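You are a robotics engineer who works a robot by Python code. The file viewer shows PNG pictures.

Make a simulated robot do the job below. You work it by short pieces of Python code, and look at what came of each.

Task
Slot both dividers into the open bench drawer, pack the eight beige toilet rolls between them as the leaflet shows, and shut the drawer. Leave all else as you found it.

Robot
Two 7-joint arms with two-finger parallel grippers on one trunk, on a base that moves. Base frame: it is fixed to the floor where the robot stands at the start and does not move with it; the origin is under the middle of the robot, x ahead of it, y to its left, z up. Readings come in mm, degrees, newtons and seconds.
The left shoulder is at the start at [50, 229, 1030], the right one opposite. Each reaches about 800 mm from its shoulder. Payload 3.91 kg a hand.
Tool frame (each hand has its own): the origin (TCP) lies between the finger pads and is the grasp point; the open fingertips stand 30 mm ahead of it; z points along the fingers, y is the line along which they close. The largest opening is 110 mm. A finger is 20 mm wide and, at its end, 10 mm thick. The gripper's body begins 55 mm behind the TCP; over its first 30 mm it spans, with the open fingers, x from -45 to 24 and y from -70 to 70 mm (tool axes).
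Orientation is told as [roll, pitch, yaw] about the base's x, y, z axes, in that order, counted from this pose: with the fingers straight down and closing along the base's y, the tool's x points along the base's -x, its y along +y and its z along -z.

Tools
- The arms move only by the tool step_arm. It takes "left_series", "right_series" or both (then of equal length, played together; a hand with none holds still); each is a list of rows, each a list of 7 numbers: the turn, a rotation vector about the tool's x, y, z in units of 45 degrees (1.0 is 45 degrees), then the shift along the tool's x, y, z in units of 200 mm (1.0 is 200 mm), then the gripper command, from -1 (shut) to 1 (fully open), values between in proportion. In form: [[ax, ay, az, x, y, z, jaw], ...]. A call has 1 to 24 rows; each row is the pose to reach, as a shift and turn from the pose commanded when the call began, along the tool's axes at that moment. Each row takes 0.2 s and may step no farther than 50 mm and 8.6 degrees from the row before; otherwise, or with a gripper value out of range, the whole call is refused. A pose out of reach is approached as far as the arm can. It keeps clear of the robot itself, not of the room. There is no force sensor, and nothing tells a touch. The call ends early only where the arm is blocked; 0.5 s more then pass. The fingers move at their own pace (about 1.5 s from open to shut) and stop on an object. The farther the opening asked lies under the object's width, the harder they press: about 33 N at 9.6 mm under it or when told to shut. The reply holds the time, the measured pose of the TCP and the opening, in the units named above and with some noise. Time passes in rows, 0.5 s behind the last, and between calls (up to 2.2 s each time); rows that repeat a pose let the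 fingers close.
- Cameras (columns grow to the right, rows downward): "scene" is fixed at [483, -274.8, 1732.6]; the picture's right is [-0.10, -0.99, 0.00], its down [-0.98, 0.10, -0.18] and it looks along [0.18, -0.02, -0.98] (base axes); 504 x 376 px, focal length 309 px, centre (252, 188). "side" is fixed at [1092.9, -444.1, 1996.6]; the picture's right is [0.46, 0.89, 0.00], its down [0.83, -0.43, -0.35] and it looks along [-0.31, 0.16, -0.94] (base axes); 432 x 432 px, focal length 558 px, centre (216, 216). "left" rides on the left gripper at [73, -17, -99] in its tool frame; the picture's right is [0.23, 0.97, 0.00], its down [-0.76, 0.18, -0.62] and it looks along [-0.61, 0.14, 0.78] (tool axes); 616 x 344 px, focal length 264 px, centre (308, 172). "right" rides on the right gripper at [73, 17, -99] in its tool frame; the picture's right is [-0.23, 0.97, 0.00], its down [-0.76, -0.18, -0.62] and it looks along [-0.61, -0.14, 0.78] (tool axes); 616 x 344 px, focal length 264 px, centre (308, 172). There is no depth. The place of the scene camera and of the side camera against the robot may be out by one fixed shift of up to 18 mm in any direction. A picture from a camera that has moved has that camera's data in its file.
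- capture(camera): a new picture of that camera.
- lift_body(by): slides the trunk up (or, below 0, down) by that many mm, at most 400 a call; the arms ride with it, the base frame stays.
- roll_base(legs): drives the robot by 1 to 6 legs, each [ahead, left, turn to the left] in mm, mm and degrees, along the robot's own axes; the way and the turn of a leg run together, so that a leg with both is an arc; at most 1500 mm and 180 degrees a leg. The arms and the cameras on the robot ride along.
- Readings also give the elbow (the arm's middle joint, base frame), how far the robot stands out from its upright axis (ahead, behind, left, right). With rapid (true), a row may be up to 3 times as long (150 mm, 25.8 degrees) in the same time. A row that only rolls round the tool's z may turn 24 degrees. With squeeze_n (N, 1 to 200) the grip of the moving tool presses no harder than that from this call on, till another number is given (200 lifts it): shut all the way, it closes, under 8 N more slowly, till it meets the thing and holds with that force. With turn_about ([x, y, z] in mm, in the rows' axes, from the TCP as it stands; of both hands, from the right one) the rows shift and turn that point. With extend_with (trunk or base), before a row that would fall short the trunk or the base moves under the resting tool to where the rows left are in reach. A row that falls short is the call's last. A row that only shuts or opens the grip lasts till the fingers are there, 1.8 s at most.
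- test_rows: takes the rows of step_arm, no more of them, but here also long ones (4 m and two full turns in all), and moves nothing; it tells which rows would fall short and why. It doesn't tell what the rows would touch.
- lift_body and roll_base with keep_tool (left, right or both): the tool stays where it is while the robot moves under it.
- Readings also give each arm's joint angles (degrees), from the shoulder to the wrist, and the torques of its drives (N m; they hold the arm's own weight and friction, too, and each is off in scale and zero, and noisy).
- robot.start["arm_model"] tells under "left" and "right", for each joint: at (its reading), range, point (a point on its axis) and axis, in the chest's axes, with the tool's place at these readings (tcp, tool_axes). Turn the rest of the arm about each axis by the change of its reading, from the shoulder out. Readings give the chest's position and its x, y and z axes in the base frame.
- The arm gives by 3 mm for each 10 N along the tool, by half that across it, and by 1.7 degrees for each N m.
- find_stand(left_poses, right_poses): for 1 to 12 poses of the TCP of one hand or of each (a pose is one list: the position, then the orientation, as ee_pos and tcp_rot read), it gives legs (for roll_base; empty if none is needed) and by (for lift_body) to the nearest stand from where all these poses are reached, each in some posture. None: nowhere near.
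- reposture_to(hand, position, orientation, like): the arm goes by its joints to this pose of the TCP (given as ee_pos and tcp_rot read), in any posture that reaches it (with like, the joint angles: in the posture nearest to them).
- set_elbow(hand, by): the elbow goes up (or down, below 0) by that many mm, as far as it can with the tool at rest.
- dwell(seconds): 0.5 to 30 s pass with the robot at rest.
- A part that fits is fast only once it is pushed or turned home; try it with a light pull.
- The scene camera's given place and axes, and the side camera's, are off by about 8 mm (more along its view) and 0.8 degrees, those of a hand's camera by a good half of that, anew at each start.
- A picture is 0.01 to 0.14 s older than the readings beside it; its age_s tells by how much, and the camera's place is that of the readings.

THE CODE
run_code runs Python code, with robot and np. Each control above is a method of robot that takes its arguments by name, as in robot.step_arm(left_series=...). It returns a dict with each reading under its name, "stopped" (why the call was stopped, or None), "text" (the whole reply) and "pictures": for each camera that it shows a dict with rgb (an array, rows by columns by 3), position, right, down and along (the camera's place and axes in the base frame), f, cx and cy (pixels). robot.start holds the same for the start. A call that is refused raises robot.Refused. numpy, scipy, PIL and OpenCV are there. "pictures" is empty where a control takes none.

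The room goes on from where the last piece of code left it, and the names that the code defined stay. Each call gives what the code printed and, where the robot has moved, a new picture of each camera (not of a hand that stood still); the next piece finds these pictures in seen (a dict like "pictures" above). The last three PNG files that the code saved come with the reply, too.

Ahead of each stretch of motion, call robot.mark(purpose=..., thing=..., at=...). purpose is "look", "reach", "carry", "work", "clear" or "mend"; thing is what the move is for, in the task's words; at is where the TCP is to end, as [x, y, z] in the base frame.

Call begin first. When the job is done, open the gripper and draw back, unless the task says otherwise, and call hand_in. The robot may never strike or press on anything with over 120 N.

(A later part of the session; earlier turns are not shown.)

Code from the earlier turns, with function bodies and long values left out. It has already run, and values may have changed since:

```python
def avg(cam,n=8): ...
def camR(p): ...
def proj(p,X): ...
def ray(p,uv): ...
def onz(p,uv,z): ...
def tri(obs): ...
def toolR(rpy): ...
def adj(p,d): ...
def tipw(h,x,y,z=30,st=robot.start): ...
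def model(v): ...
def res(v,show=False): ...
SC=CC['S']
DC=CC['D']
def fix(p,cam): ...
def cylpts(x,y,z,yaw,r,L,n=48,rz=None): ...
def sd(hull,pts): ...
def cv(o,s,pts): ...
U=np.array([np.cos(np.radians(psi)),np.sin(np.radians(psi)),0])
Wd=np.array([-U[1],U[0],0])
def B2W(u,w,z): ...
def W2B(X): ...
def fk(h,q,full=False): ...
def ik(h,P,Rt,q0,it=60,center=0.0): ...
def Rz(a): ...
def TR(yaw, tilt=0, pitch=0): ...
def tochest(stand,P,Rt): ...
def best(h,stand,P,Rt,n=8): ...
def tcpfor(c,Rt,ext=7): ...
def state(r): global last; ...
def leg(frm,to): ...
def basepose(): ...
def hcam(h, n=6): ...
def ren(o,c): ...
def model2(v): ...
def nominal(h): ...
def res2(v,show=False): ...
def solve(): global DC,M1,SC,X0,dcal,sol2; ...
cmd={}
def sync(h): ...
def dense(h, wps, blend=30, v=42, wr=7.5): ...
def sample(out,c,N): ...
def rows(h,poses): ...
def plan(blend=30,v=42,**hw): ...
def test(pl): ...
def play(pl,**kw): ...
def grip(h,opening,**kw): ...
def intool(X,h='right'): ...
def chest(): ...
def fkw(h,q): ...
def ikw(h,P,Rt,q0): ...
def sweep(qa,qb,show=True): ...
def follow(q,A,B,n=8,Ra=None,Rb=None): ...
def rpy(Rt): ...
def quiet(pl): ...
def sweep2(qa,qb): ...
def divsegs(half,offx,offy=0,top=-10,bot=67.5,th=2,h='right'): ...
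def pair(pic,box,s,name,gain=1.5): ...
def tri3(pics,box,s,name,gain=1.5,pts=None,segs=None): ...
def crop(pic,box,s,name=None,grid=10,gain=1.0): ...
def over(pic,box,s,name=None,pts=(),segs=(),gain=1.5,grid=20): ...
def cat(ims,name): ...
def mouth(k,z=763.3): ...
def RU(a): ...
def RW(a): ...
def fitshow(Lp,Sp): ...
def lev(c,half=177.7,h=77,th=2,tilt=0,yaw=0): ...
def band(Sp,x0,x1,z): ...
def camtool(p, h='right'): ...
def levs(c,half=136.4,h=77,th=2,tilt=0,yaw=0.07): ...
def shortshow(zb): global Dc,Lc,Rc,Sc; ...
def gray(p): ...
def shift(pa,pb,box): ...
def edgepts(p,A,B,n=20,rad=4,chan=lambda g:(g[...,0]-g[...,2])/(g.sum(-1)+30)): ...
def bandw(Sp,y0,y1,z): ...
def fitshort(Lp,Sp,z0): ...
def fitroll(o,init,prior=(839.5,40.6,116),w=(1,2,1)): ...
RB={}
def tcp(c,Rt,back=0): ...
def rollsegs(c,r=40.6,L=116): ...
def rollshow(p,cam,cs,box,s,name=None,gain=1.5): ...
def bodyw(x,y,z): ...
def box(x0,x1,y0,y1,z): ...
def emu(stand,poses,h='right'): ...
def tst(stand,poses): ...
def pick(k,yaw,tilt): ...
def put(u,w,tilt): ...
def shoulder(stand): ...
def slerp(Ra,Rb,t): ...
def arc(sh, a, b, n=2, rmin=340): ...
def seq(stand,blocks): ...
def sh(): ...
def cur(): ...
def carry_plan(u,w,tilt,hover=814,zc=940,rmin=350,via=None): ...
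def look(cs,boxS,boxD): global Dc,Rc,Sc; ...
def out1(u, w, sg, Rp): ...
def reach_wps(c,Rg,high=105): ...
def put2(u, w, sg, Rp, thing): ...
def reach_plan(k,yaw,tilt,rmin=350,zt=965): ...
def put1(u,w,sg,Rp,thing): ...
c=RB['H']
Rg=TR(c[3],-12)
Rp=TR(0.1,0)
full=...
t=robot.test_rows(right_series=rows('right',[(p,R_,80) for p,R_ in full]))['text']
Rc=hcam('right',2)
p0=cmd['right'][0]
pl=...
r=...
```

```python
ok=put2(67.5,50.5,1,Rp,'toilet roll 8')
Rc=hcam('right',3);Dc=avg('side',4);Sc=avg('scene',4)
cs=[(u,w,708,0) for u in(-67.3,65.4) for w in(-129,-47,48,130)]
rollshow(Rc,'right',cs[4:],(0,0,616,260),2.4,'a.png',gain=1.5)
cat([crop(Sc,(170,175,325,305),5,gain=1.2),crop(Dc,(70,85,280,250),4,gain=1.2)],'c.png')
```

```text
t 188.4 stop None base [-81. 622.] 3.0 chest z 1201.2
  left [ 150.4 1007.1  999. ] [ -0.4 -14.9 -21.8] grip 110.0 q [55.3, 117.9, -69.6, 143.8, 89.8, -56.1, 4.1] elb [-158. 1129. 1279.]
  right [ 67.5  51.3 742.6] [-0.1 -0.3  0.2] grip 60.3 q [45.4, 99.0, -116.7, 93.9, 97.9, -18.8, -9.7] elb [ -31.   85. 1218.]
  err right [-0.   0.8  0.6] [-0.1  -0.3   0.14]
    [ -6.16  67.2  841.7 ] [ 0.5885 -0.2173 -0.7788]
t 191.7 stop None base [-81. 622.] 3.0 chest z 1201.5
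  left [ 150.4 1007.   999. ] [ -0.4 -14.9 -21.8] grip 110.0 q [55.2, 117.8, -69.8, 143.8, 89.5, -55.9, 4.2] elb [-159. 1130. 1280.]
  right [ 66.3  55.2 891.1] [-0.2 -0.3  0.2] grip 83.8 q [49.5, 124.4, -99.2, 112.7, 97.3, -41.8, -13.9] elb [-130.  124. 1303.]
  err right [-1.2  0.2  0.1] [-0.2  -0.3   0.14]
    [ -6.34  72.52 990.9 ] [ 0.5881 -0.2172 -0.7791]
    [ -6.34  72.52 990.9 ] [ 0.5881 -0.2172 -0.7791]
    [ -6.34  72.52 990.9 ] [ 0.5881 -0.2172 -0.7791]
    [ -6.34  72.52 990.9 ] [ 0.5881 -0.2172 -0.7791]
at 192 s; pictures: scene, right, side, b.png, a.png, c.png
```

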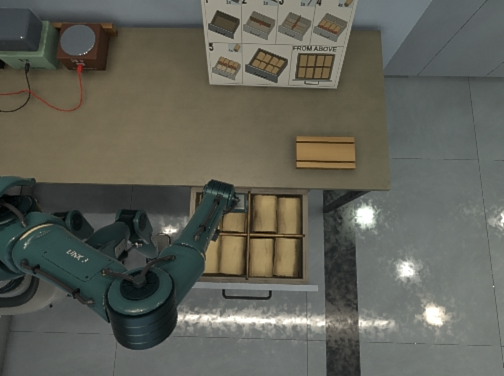

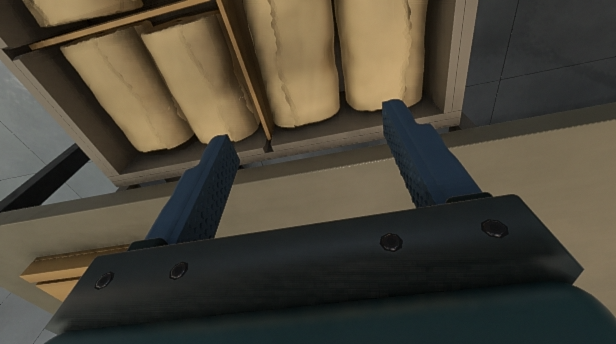

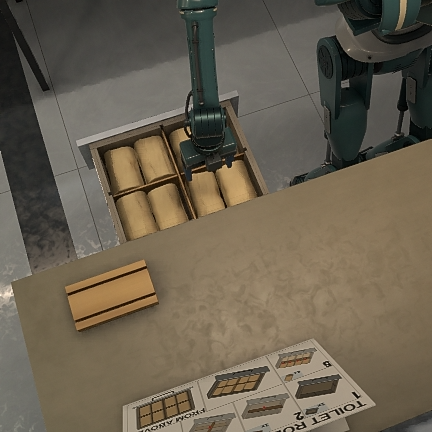

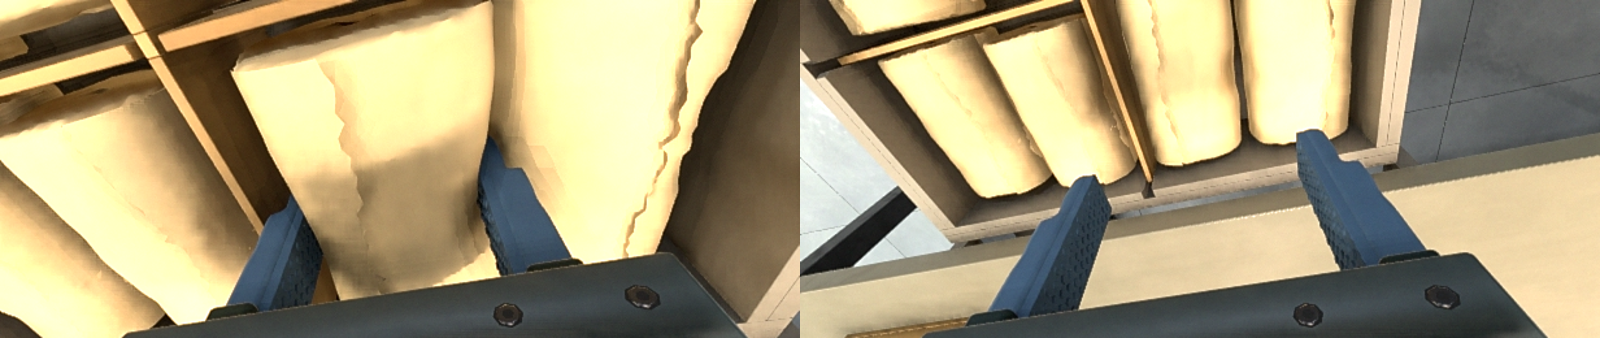

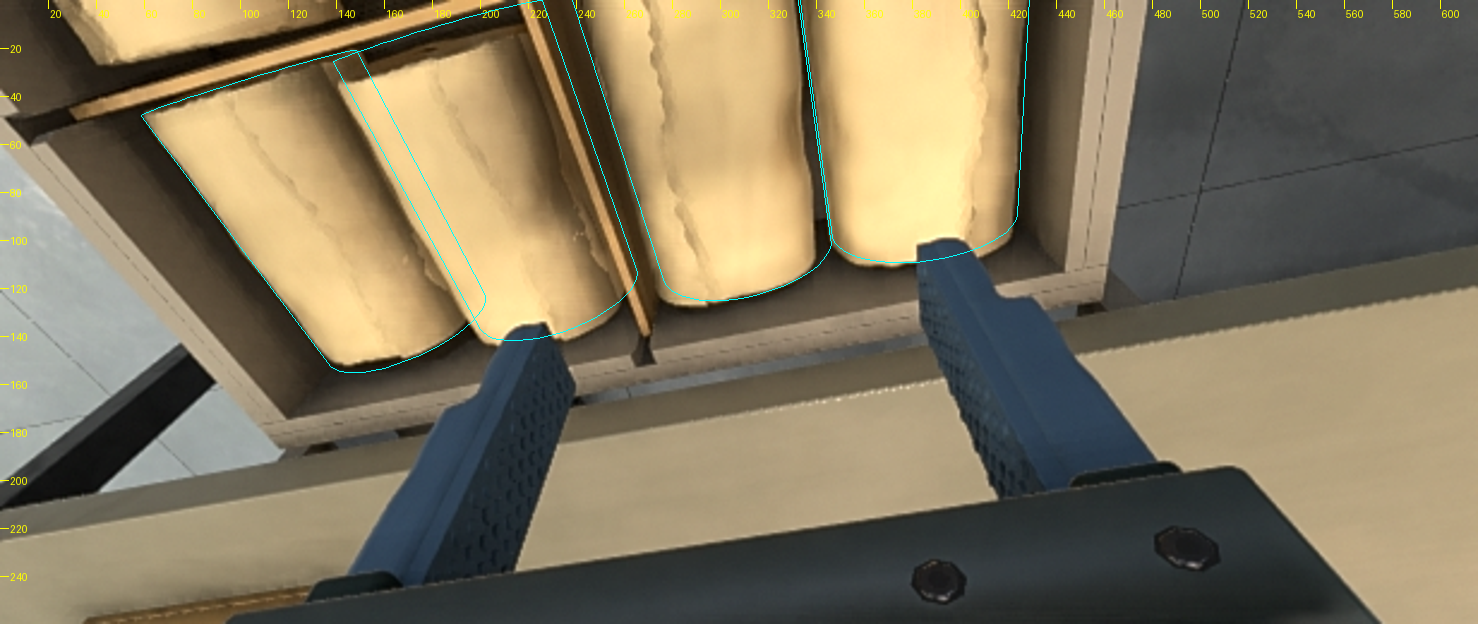

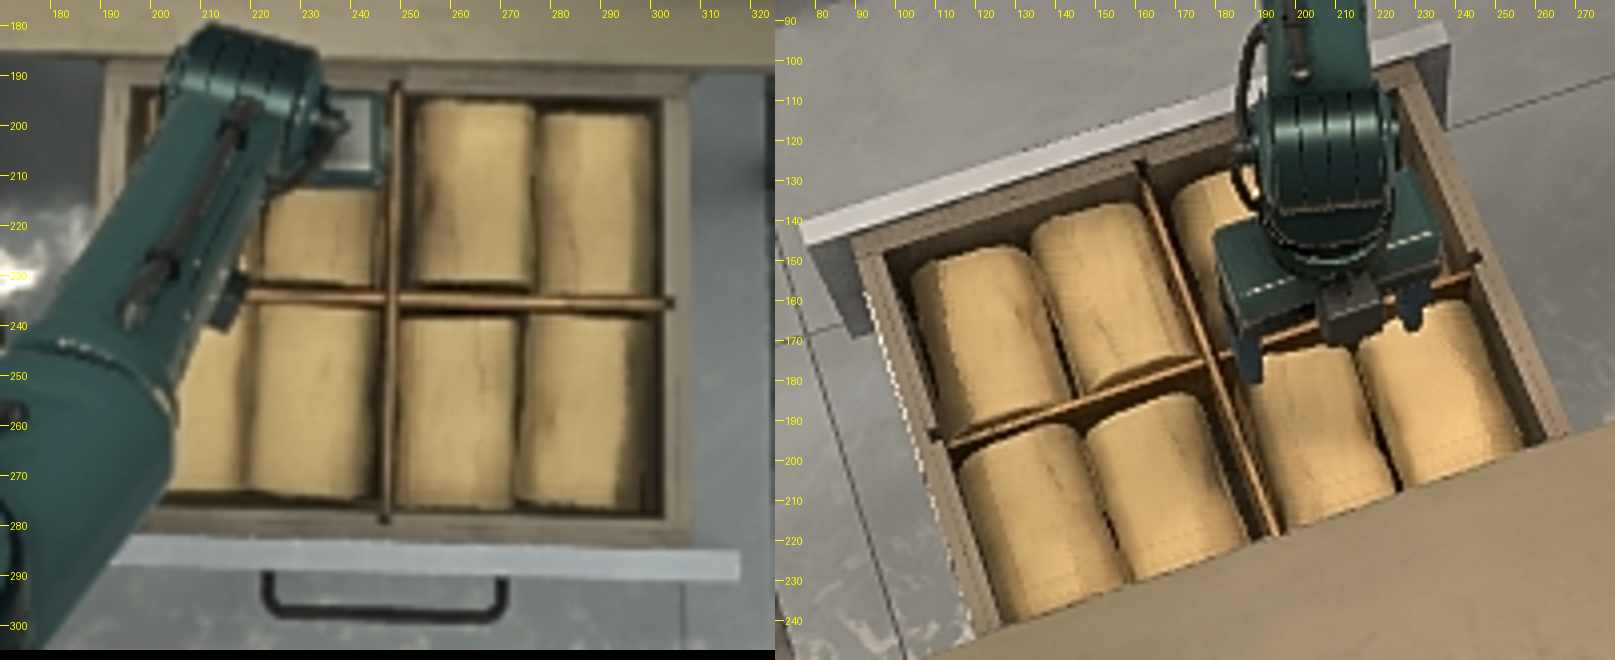

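```python
sc=avg('scene',8); sd=avg('side',8); hr=hcam('right',4)
crop(sc,(0,0,504,376),2.5,'sc.png',grid=50)
crop(sd,(0,0,432,432),2.5,'sd.png',grid=50)
crop(hr,(0,0,616,344),2,'hr.png',grid=50)
print(W2B(SC['position']),W2B(DC['position']))
```

```text
[ -6.34  72.52 990.9 ] [ 0.5881 -0.2172 -0.7791]
    [ -6.34  72.52 990.9 ] [ 0.5881 -0.2172 -0.7791]
    [ -6.34  72.52 990.9 ] [ 0.5881 -0.2172 -0.7791]
[ -41.86661485  -19.91750421 1743.69873829] [ 584.75135938 -108.22161616 2008.77371702]
at 192 s; pictures: sc.png, sd.png, hr.png
```

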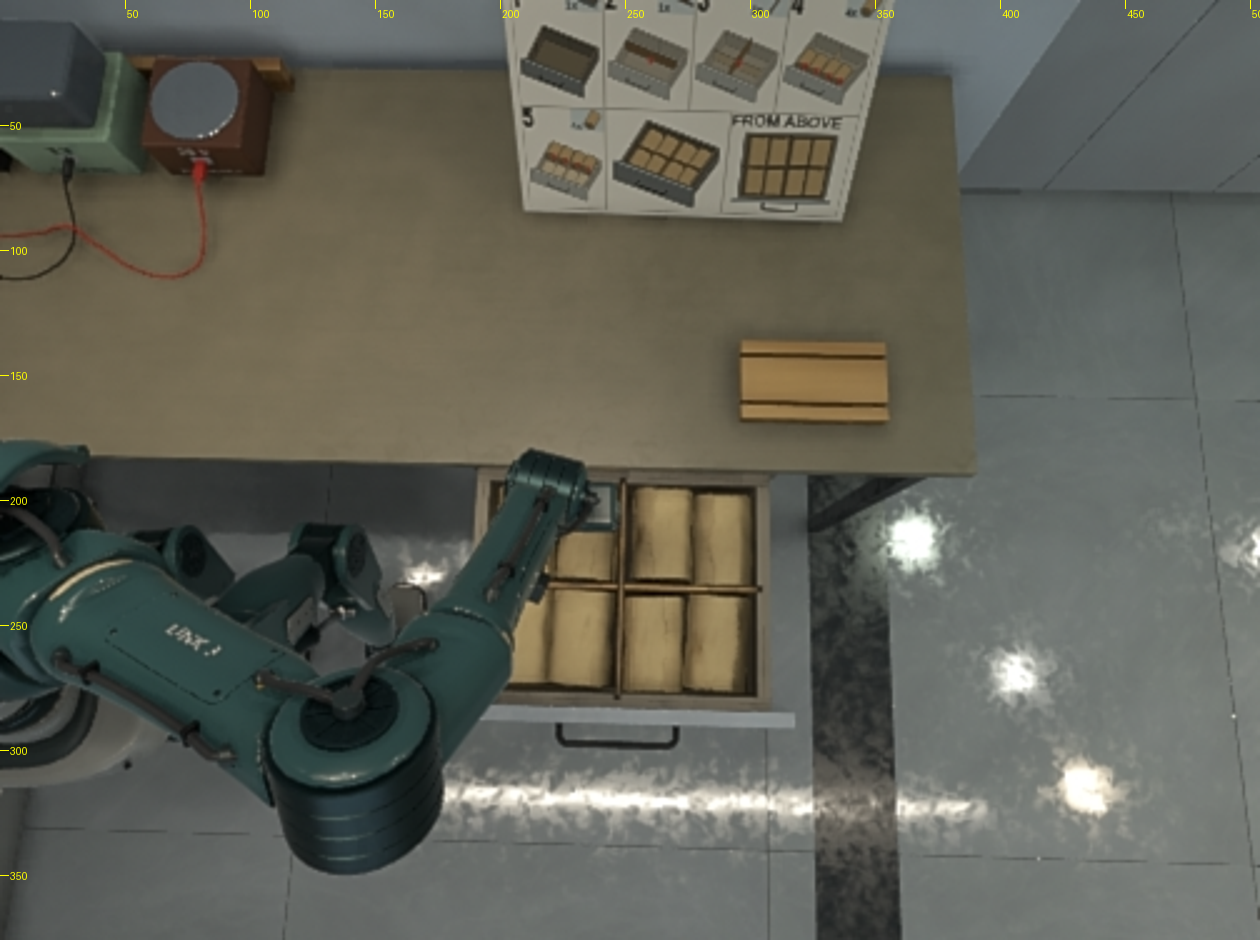

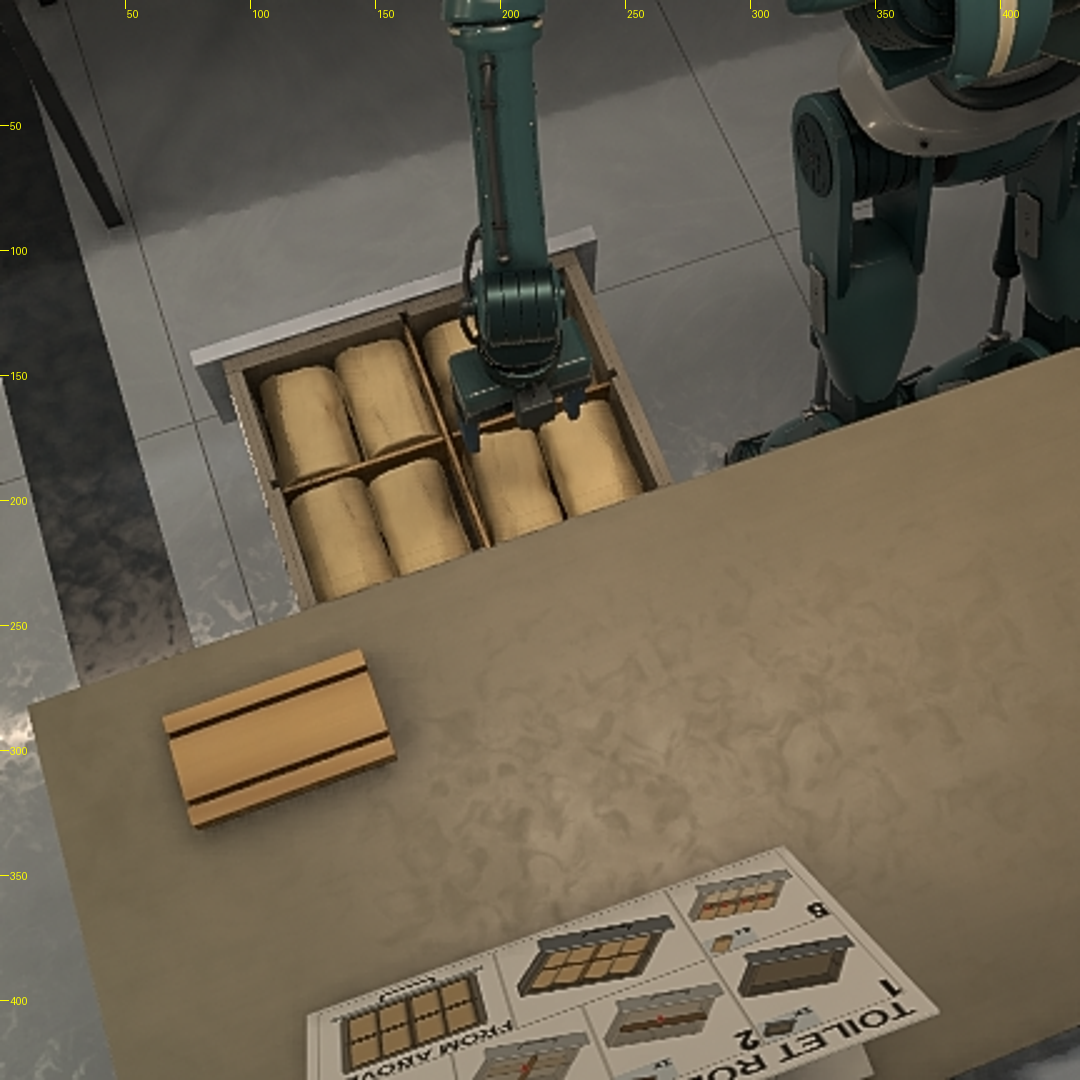

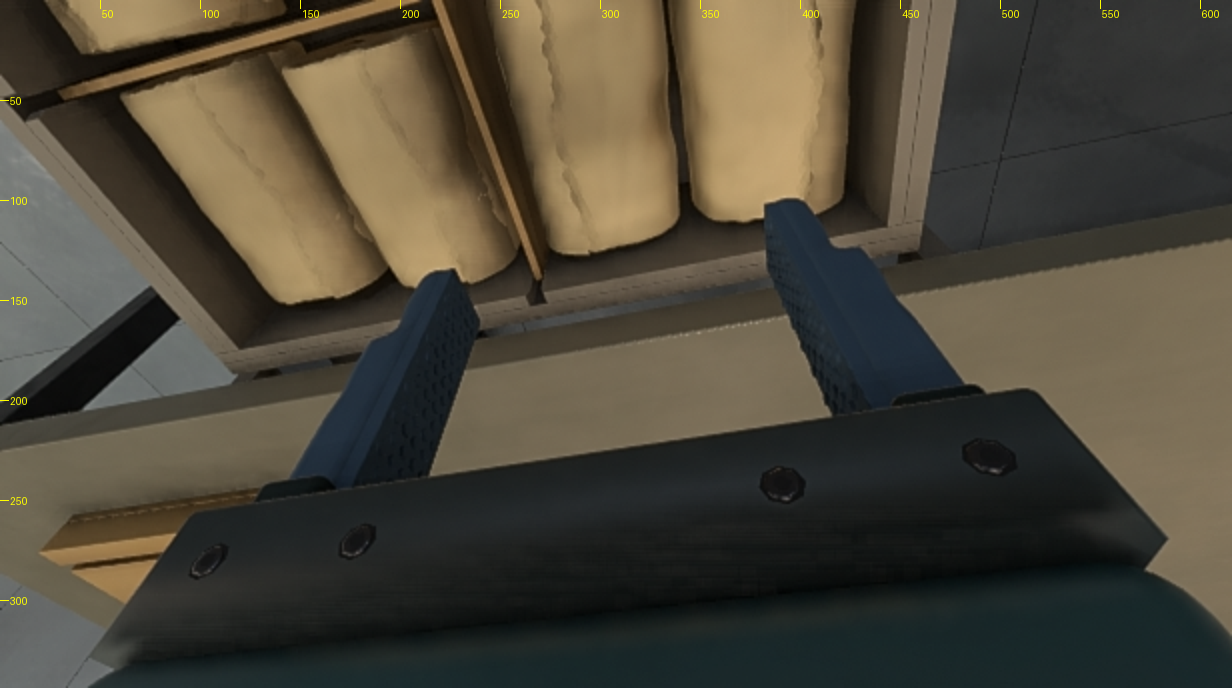

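```python
print(robot.start.get('chest position'))
am=robot.start['arm_model']['right']
print(am)
def pushpath(pitch,w=20,yaw=0,zb=707,uend=112,tilt=0):
    R=TR(yaw,tilt,-pitch)
    # contact: front side of the fingers, 15 mm behind their ends
    c=R@np.array([-10,0,15.])
    at=lambda u,z=zb: B2W(u,w,z)-c
    return [(B2W(-200,w+15,875),TR(yaw*.7,tilt*.7,-pitch*.7),30),(at(-250,800),R,0),(at(-245),R,0),(at(uend),R,0)]
for pitch in (25,35,45):
  for w in (0,40):
    pl=plan(right=pushpath(pitch,w),blend=[60,40,20])
    print(pitch,w,len(pl['right']),quiet(pl)[:600]); print()
```

```text
[-0.6, -0.2, 1029.7]
{'at': [-3.44, 83.6, 21.82, 110.36, 90.27, -109.39, 18.98], 'range': [[-66.0, 170.0], [-23.0, 147.0], [-147.0, 147.0], [2.0, 144.0], [-164.0, 164.0], [-115.0, 115.0], [-172.0, 172.0]], 'point': [[50.0, -164.6, 0.0], [50.0, -229.0, 0.0], [49.4, -321.4, -10.4], [66.9, -537.9, -28.2], [159.0, -527.4, 3.7], [341.0, -464.8, 71.5], [341.0, -464.8, 16.5]], 'axis': [[0.0, -1.0, 0.0], [-0.9982, 0.0, 0.06], [-0.0067, -0.9938, -0.1113], [-0.3156, -0.1035, 0.9432], [0.8919, 0.3069, 0.3321], [0.3253, -0.9456, 0.0], [0.0002, 0.0, -1.0]], 'slides': [False, False, False, False, False, False, False], 'tcp': [341.0, -464.8, -118.5], 'tool_axes': [[-1.0, -0.0001, -0.0002], [-0.0001, 1.0, 0.0], [0.0002, 0.0, -1.0]]}
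25 0 21 right hand would fall short: row 9, 10, 11, 12, 13, 14 (row 9: joint 2, 3, 5 at its end (1 is at the shoulder); short by 11.0 mm and 1.0 degrees; another posture of the arm reaches the last pose; with extend_with the robot looks for a place from which the rows are in reach)

25 40 20 right hand would fall short: row 7, 8, 9, 10, 11, 12, 13, 14, 15 (row 7: joint 2, 5 at its end (1 is at the shoulder); short by 29.0 mm and 2.0 degrees; another posture of the arm reaches the last pose; with extend_with the robot looks for a place from which the rows are in reach)

35 0 21 right hand would fall short: row 7, 8, 9, 10, 11, 12, 13, 14, 15 (row 7: joint 2, 5 at its end (1 is at the shoulder); short by 20.0 mm and 2.0 degrees; another posture of the arm reaches the last pose; with extend_with the robot looks for a place from which the rows are in reach)

35 40 21 right hand would fall short: row 6, 7, 8, 9, 10, 11, 12, 13, 14, 15, 16, 17, 18 (row 6: joint 2, 5 at its end (1 is at the shoulder); short by 11.0 mm and 1.0 degrees; another posture of the arm reaches the last pose; with extend_with the robot looks for a place from which the rows are in reach)

45 0 21 right hand would fall short: row 6, 7, 8, 9, 10, 11, 12, 13, 14, 15, 16, 17 (row 6: joint 2, 5 at its end (1 is at the shoulder); short by 14.0 mm and 2.0 degrees; another posture of the arm reaches the last pose; with extend_with the robot looks for a place from which the rows are in reach)

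45 40 21 right hand would fall short: row 6, 7, 8, 9, 10, 11, 12, 13, 14, 15, 16, 17, 18, 19, 20, 21 (row 6: joint 2, 5 at its end (1 is at the shoulder); short by 36.0 mm and 4.0 degrees; another posture of the arm reaches the last pose; with extend_with the robot looks for a place from which the rows are in reach)
at 192 s; pictures: scene, side
```

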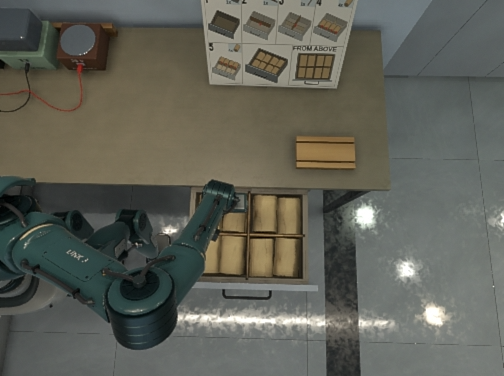

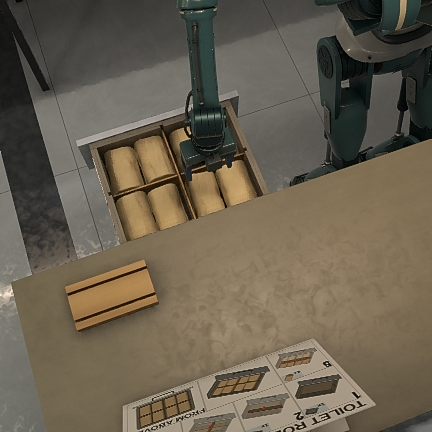

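```python
print('start base',W2B([0,0,0]).round())
def pushpath2(du,dw,pitch,w=20,yaw=0,zb=707,uend=165,tilt=0,dz=0):
    R=TR(yaw,tilt,-pitch); S=du*U+dw*Wd+np.array([0,0,dz])
    c=R@np.array([-10,0,15.])
    at=lambda u,z=zb: B2W(u,w,z)-c-S
    return [(at(-250,850),TR(yaw*.7,tilt*.7,-pitch*.7),30),(at(-245),R,0),(at(uend),R,0)]
for du,dw in ((-150,-40),(-200,-40),(-250,-40),(-300,-40)):
  for pitch in (35,45):
    pl=plan(right=pushpath2(du,dw,pitch,w=20),blend=[60,20])
    print(du,dw,pitch,len(pl['right']),quiet(pl)[:230])
```

```text
start base [-562.  186.    0.]
-150 -40 35 19 right hand would fall short: row 7, 8, 9, 10, 11, 12, 13, 14, 15, 16, 17, 18, 19 (row 7: joint 2, 3, 5 at its end (1 is at the shoulder); short by 23.0 mm and 2.0 degrees; another posture of the arm reaches the last pose; with ext
-150 -40 45 19 right hand would fall short: row 5, 6, 7, 8, 9, 10, 11, 12, 13, 14, 15, 16, 17, 18, 19 (row 5: joint 2, 5 at its end (1 is at the shoulder); short by 10.0 mm and 2.0 degrees; another posture of the arm reaches the last pose; with 
-200 -40 35 18 right hand would fall short: row 7, 8, 9, 10, 12, 13, 14, 15, 16, 17, 18 (row 7: joint 2, 3 at its end (1 is at the shoulder); short by 28.0 mm and 2.0 degrees; another posture of the arm reaches the last pose; with extend_with th
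-200 -40 45 18 right hand would fall short: row 6, 7, 8, 9, 10, 11, 12, 13, 14, 15, 16, 17, 18 (row 6: joint 2, 3, 5 at its end (1 is at the shoulder); short by 10.0 mm and 2.0 degrees; another posture of the arm reaches the last pose; with exte
-250 -40 35 18 right hand would fall short: row 7, 8, 9, 12, 13, 14, 15, 16, 17, 18 (row 7: joint 2, 3 at its end (1 is at the shoulder); short by 6.0 mm and 0.0 degrees; another posture of the arm reaches the last pose; with extend_with the rob
-250 -40 45 18 right hand would fall short: row 7, 8, 9, 10, 11, 12, 13, 14, 15, 16, 17, 18 (row 7: joint 2, 3 at its end (1 is at the shoulder); short by 19.0 mm and 2.0 degrees; another posture of the arm reaches the last pose; with extend_wit
-300 -40 35 18 right hand would fall short: row 8, 11, 12, 13, 14, 15, 16, 17, 18 (row 8: joint 2, 3 at its end (1 is at the shoulder); short by 5.0 mm and 0.0 degrees; another posture of the arm reaches the last pose; with extend_with the robot
-300 -40 45 18 right hand would fall short: row 8, 9, 10, 11, 12, 13, 14, 15, 16, 17, 18 (row 8: joint 2, 3 at its end (1 is at the shoulder); short by 35.0 mm and 3.0 degrees; another posture of the arm reaches the last pose; with extend_with t
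at 192 s; pictures: scene, side
```

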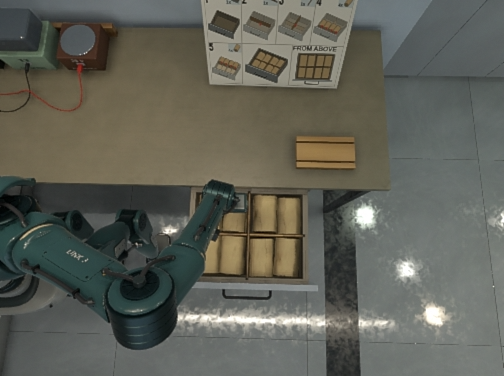

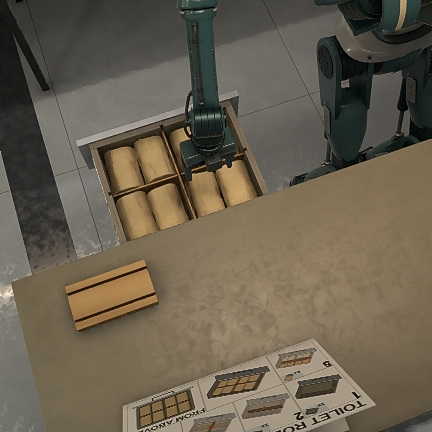

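```python
p0=robot.start['pictures']
hl=robot.capture(camera='left')['pictures']['left']
print(W2B(hl['position']),hl['along'])
cat([crop(p0['scene'],(0,0,504,376),2,grid=50),crop(p0['side'],(0,0,432,432),1.7,grid=50)],'a.png')
cat([crop(p0['left'],(0,0,616,344),1.4,grid=50),crop(hl,(0,0,616,344),1.4,grid=50)],'b.png')
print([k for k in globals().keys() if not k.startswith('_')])
```

```text
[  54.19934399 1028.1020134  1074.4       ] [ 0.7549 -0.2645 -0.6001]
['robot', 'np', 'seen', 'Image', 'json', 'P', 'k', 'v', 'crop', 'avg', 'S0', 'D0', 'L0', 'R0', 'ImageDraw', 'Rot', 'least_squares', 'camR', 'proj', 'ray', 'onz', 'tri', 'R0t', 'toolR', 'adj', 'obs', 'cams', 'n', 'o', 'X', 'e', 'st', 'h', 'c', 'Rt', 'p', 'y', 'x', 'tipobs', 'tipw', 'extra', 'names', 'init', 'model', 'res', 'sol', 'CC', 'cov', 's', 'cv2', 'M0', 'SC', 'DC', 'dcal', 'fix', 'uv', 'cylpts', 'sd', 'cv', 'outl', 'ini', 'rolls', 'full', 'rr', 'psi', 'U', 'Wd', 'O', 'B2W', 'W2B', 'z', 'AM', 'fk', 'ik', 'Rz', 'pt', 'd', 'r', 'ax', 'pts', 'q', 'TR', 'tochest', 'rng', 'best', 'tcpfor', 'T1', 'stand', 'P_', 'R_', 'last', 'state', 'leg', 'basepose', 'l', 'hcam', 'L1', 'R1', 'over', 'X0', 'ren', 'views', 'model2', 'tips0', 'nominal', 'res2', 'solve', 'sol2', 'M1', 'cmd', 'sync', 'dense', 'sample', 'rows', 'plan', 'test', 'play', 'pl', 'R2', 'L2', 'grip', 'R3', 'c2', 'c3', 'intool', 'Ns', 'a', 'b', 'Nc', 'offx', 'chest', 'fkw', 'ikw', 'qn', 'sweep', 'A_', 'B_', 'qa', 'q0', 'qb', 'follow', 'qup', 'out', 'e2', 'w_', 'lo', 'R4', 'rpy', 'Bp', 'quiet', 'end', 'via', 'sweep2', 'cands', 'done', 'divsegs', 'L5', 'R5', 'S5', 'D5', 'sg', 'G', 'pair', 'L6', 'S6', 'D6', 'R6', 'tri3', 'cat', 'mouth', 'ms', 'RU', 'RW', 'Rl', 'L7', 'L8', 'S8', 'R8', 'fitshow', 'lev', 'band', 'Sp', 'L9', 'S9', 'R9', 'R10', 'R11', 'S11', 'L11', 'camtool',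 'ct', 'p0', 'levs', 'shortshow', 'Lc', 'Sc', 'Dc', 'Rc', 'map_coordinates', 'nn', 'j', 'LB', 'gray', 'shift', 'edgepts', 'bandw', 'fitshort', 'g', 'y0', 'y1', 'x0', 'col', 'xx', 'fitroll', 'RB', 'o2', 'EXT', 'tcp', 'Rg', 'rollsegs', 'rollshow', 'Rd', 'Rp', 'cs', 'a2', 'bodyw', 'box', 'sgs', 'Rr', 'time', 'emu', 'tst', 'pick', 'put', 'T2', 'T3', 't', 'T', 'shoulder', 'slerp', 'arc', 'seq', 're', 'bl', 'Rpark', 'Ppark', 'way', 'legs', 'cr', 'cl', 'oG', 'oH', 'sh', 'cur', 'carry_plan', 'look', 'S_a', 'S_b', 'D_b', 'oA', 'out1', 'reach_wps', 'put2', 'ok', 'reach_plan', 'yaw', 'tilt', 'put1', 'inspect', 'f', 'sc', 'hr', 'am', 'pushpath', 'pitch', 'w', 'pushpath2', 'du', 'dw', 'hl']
at 192 s; pictures: a.png, b.png
```

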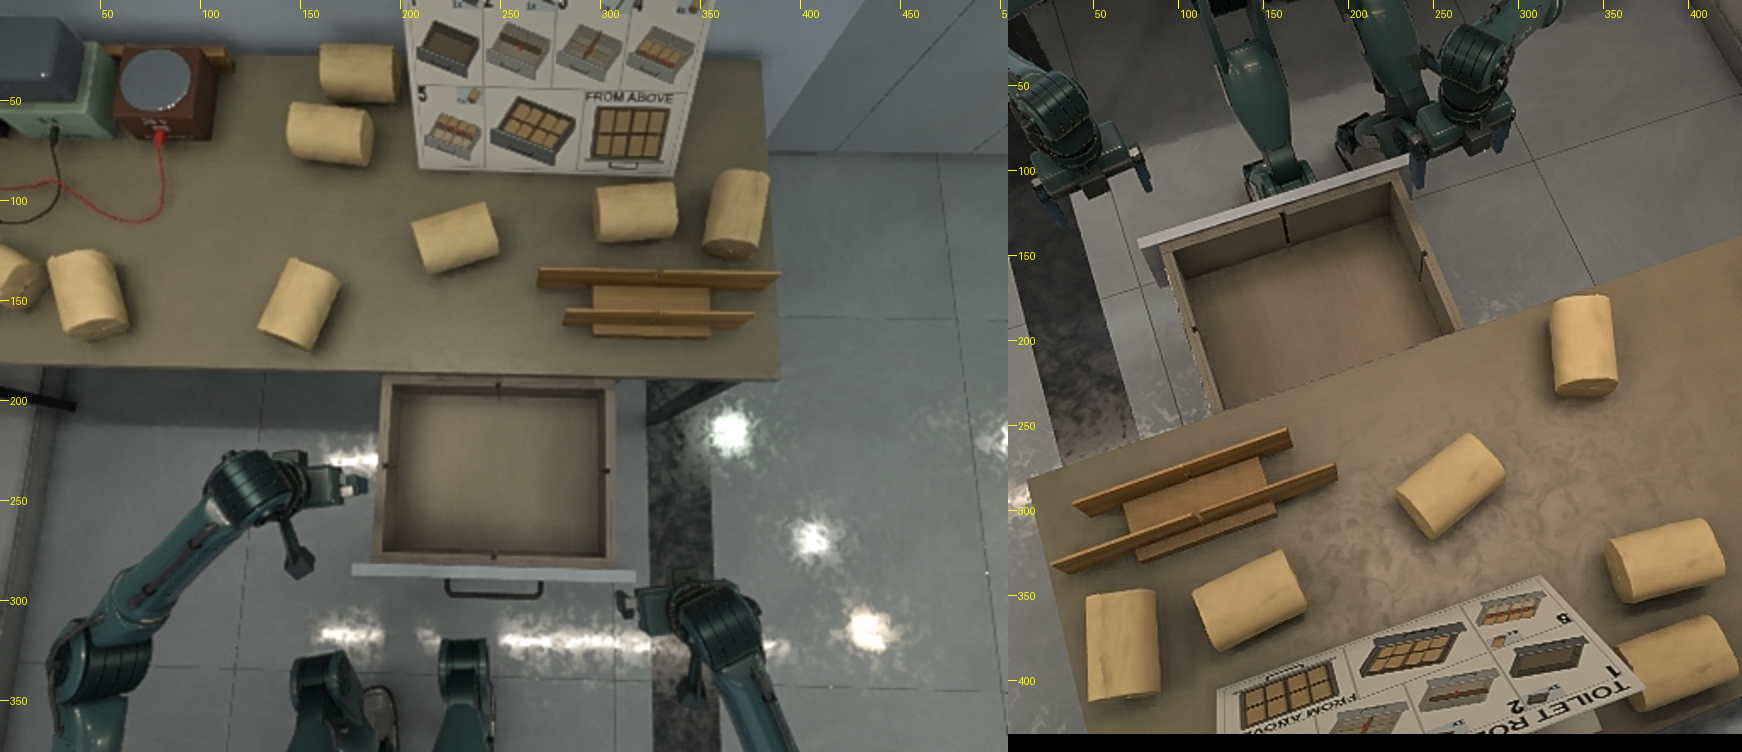

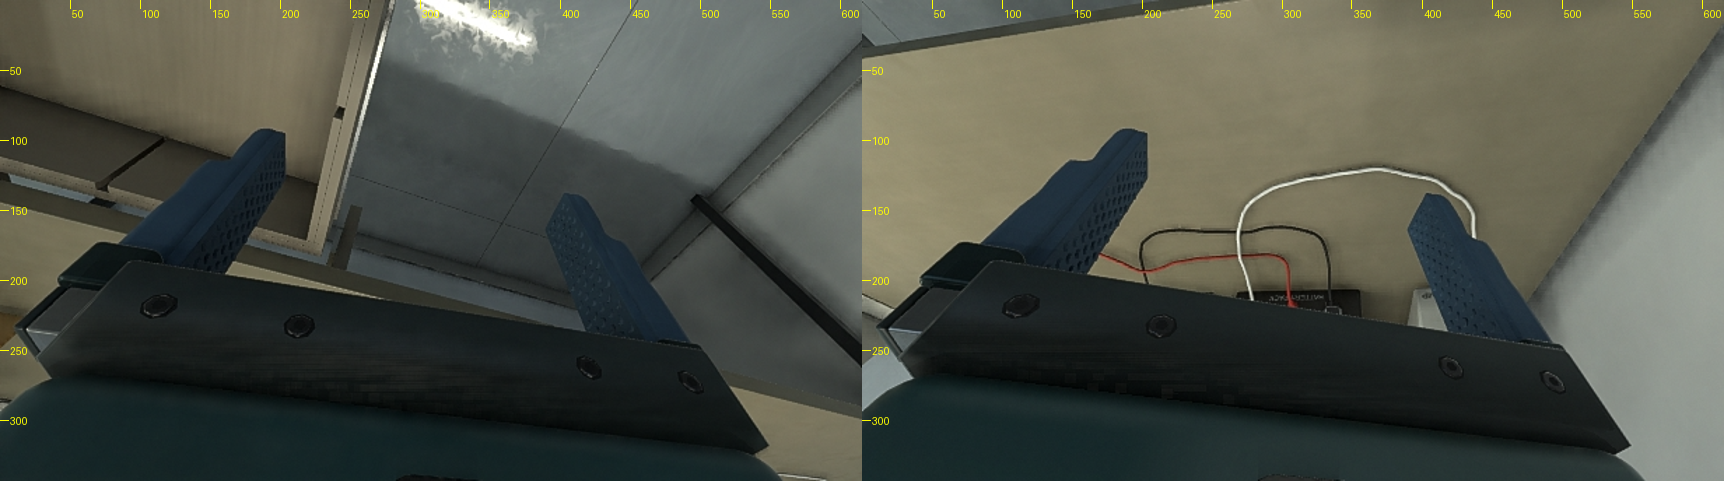

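```python
def pushpath3(p0_,p1_,w=0,yaw=0,tilt=0,zb=707,uend=150,du=0,dw=0,dz=0):
    S=du*U+dw*Wd+np.array([0,0,dz])
    def at(u,p,z=zb):
        R=TR(yaw,tilt,-p); return B2W(u,w,z)-R@np.array([-10,0,15.])-S,R
    a=at(-235,p0_,850); b=at(-232,p0_); c=at(-190,p0_); d=at(60,p1_); e=at(uend,p1_)
    return [(*a,0),(*b,0),(*c,0),(*d,0),(*e,0)]
for p0_ in (5,15):
  for w in (-40,0):
    for p1_ in (25,35):
      pl=plan(right=pushpath3(p0_,p1_,w=w),blend=[50,20,10,10])
      print(p0_,p1_,w,len(pl['right']),quiet(pl)[:200])
```

```text
5 25 -40 21 every row is in reach
5 35 -40 21 every row is in reach
5 25 0 21 every row is in reach
5 35 0 21 every row is in reach
15 25 -40 21 every row is in reach
15 35 -40 21 every row is in reach
15 25 0 21 right hand would fall short: row 10, 11, 12 (row 10: joint 2, 3 at its end (1 is at the shoulder); short by 5.0 mm and 0.0 degrees; another posture of the arm reaches the last pose; with extend_with t
15 35 0 21 right hand would fall short: row 10, 11, 12 (row 10: joint 2, 3 at its end (1 is at the shoulder); short by 4.0 mm and 0.0 degrees; another posture of the arm reaches the last pose; with extend_with t
at 192 s; pictures: scene, side
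```

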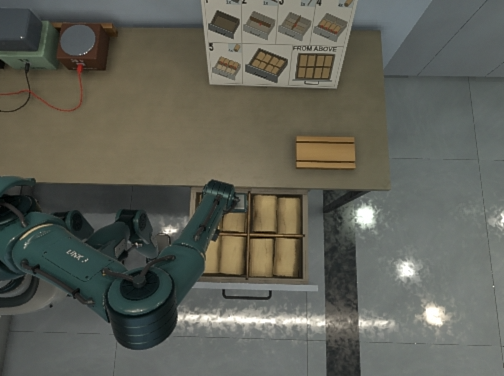

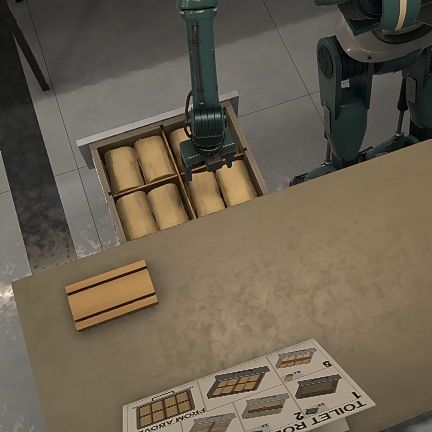

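```python
WP=-15
def hat(u,p,z,w=None):
    R=TR(0,0,-p); return B2W(u,WP if w is None else w,z)-R@np.array([-10,0,15.]),R
for zb in (705,690):
    wps=[(*hat(-238,8,855),0),(*hat(-232,8,zb),0),(*hat(-190,8,zb),0),(*hat(70,33,zb),0),(*hat(150,33,zb),0)]
    print(zb,quiet(plan(right=wps,blend=[75,10,10,10]))[:220])
wps=[(*hat(-238,8,855),0),(*hat(-232,8,705),0,34)]
pl=plan(right=wps,blend=75)
for p in pl['right']: print(W2B(p[0]).round(),round(p[2]))
t_=quiet(pl); print(t_)
if 'every row' in t_:
    robot.mark(purpose='reach',thing='bench drawer handle',at=[float(x) for x in wps[-1][0]])
    r=play(pl)
```

```text
705 every row is in reach
690 every row is in reach
[ 46.  50. 889.] 78
[  7.  42. 887.] 68
[-32.  33. 884.] 58
[-71.  24. 881.] 47
[-110.   16.  878.] 37
[-149.    7.  876.] 27
[-188.   -1.  872.] 16
[-222.   -9.  859.] 7
[-242.  -14.  831.] 2
[-247.  -15.  798.] 0
[-246.  -15.  765.] 0
[-245.  -15.  733.] 0
[-244.  -15.  718.] 0
every row is in reach
t 194.7 stop None base [-81. 622.] 3.0 chest z 1199.1
  left [ 150.4 1007.2  999. ] [ -0.4 -14.9 -21.8] grip 110.0 q [54.8, 118.1, -69.1, 143.8, 90.1, -56.0, 4.1] elb [-159. 1130. 1280.]
  right [-246.   -16.3  718.5] [-0.2 -8.1  0.2] grip 0.0 q [105.8, 145.2, -147.8, 51.9, 124.4, -45.3, -101.4] elb [-242.  198. 1118.]
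  err right [-2.  -1.3  0. ] [-0.2  -0.1   0.22]
at 195 s; pictures: scene, right, side
```

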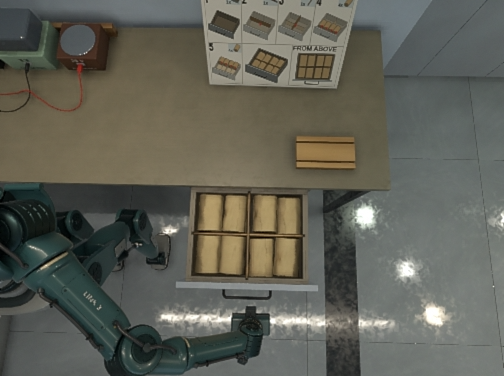

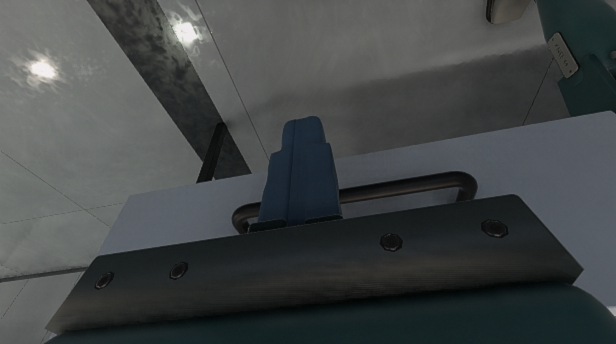

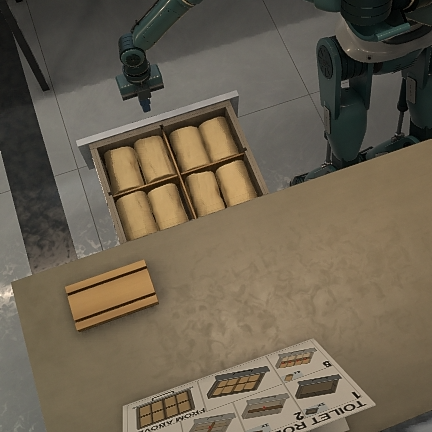

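```python
sc=fix(avg('scene',10),'scene'); sd=fix(avg('side',10),'side'); hr=fix(hcam('right',6),'right')
cat([crop(sc,(165,175,330,345),5,grid=10,gain=1.3),crop(sc,(198,0,360,95),5,grid=0,gain=1.3)],'a.png')
crop(sd,(65,60,280,255),5,'b.png',grid=10,gain=1.4)
segs=[(B2W(-198,-77,z),B2W(-198,77,z)) for z in (690,705,720)]+[(B2W(-165.6,-215,612),B2W(-165.6,215,612)),(B2W(-165.6,-215,612),B2W(-165.6,-215,769)),(B2W(-165.6,215,612),B2W(-165.6,215,769))]
over(hr,(90,90,616,290),3,'c.png',segs=segs,gain=1.8)
```

```text
[-332.46    0.85  807.2 ] [ 0.6855 -0.2313 -0.6904]
    [-332.46    0.85  807.2 ] [ 0.6855 -0.2313 -0.6904]
    [-332.46    0.85  807.2 ] [ 0.6855 -0.2313 -0.6904]
at 195 s; pictures: a.png, b.png, c.png
```

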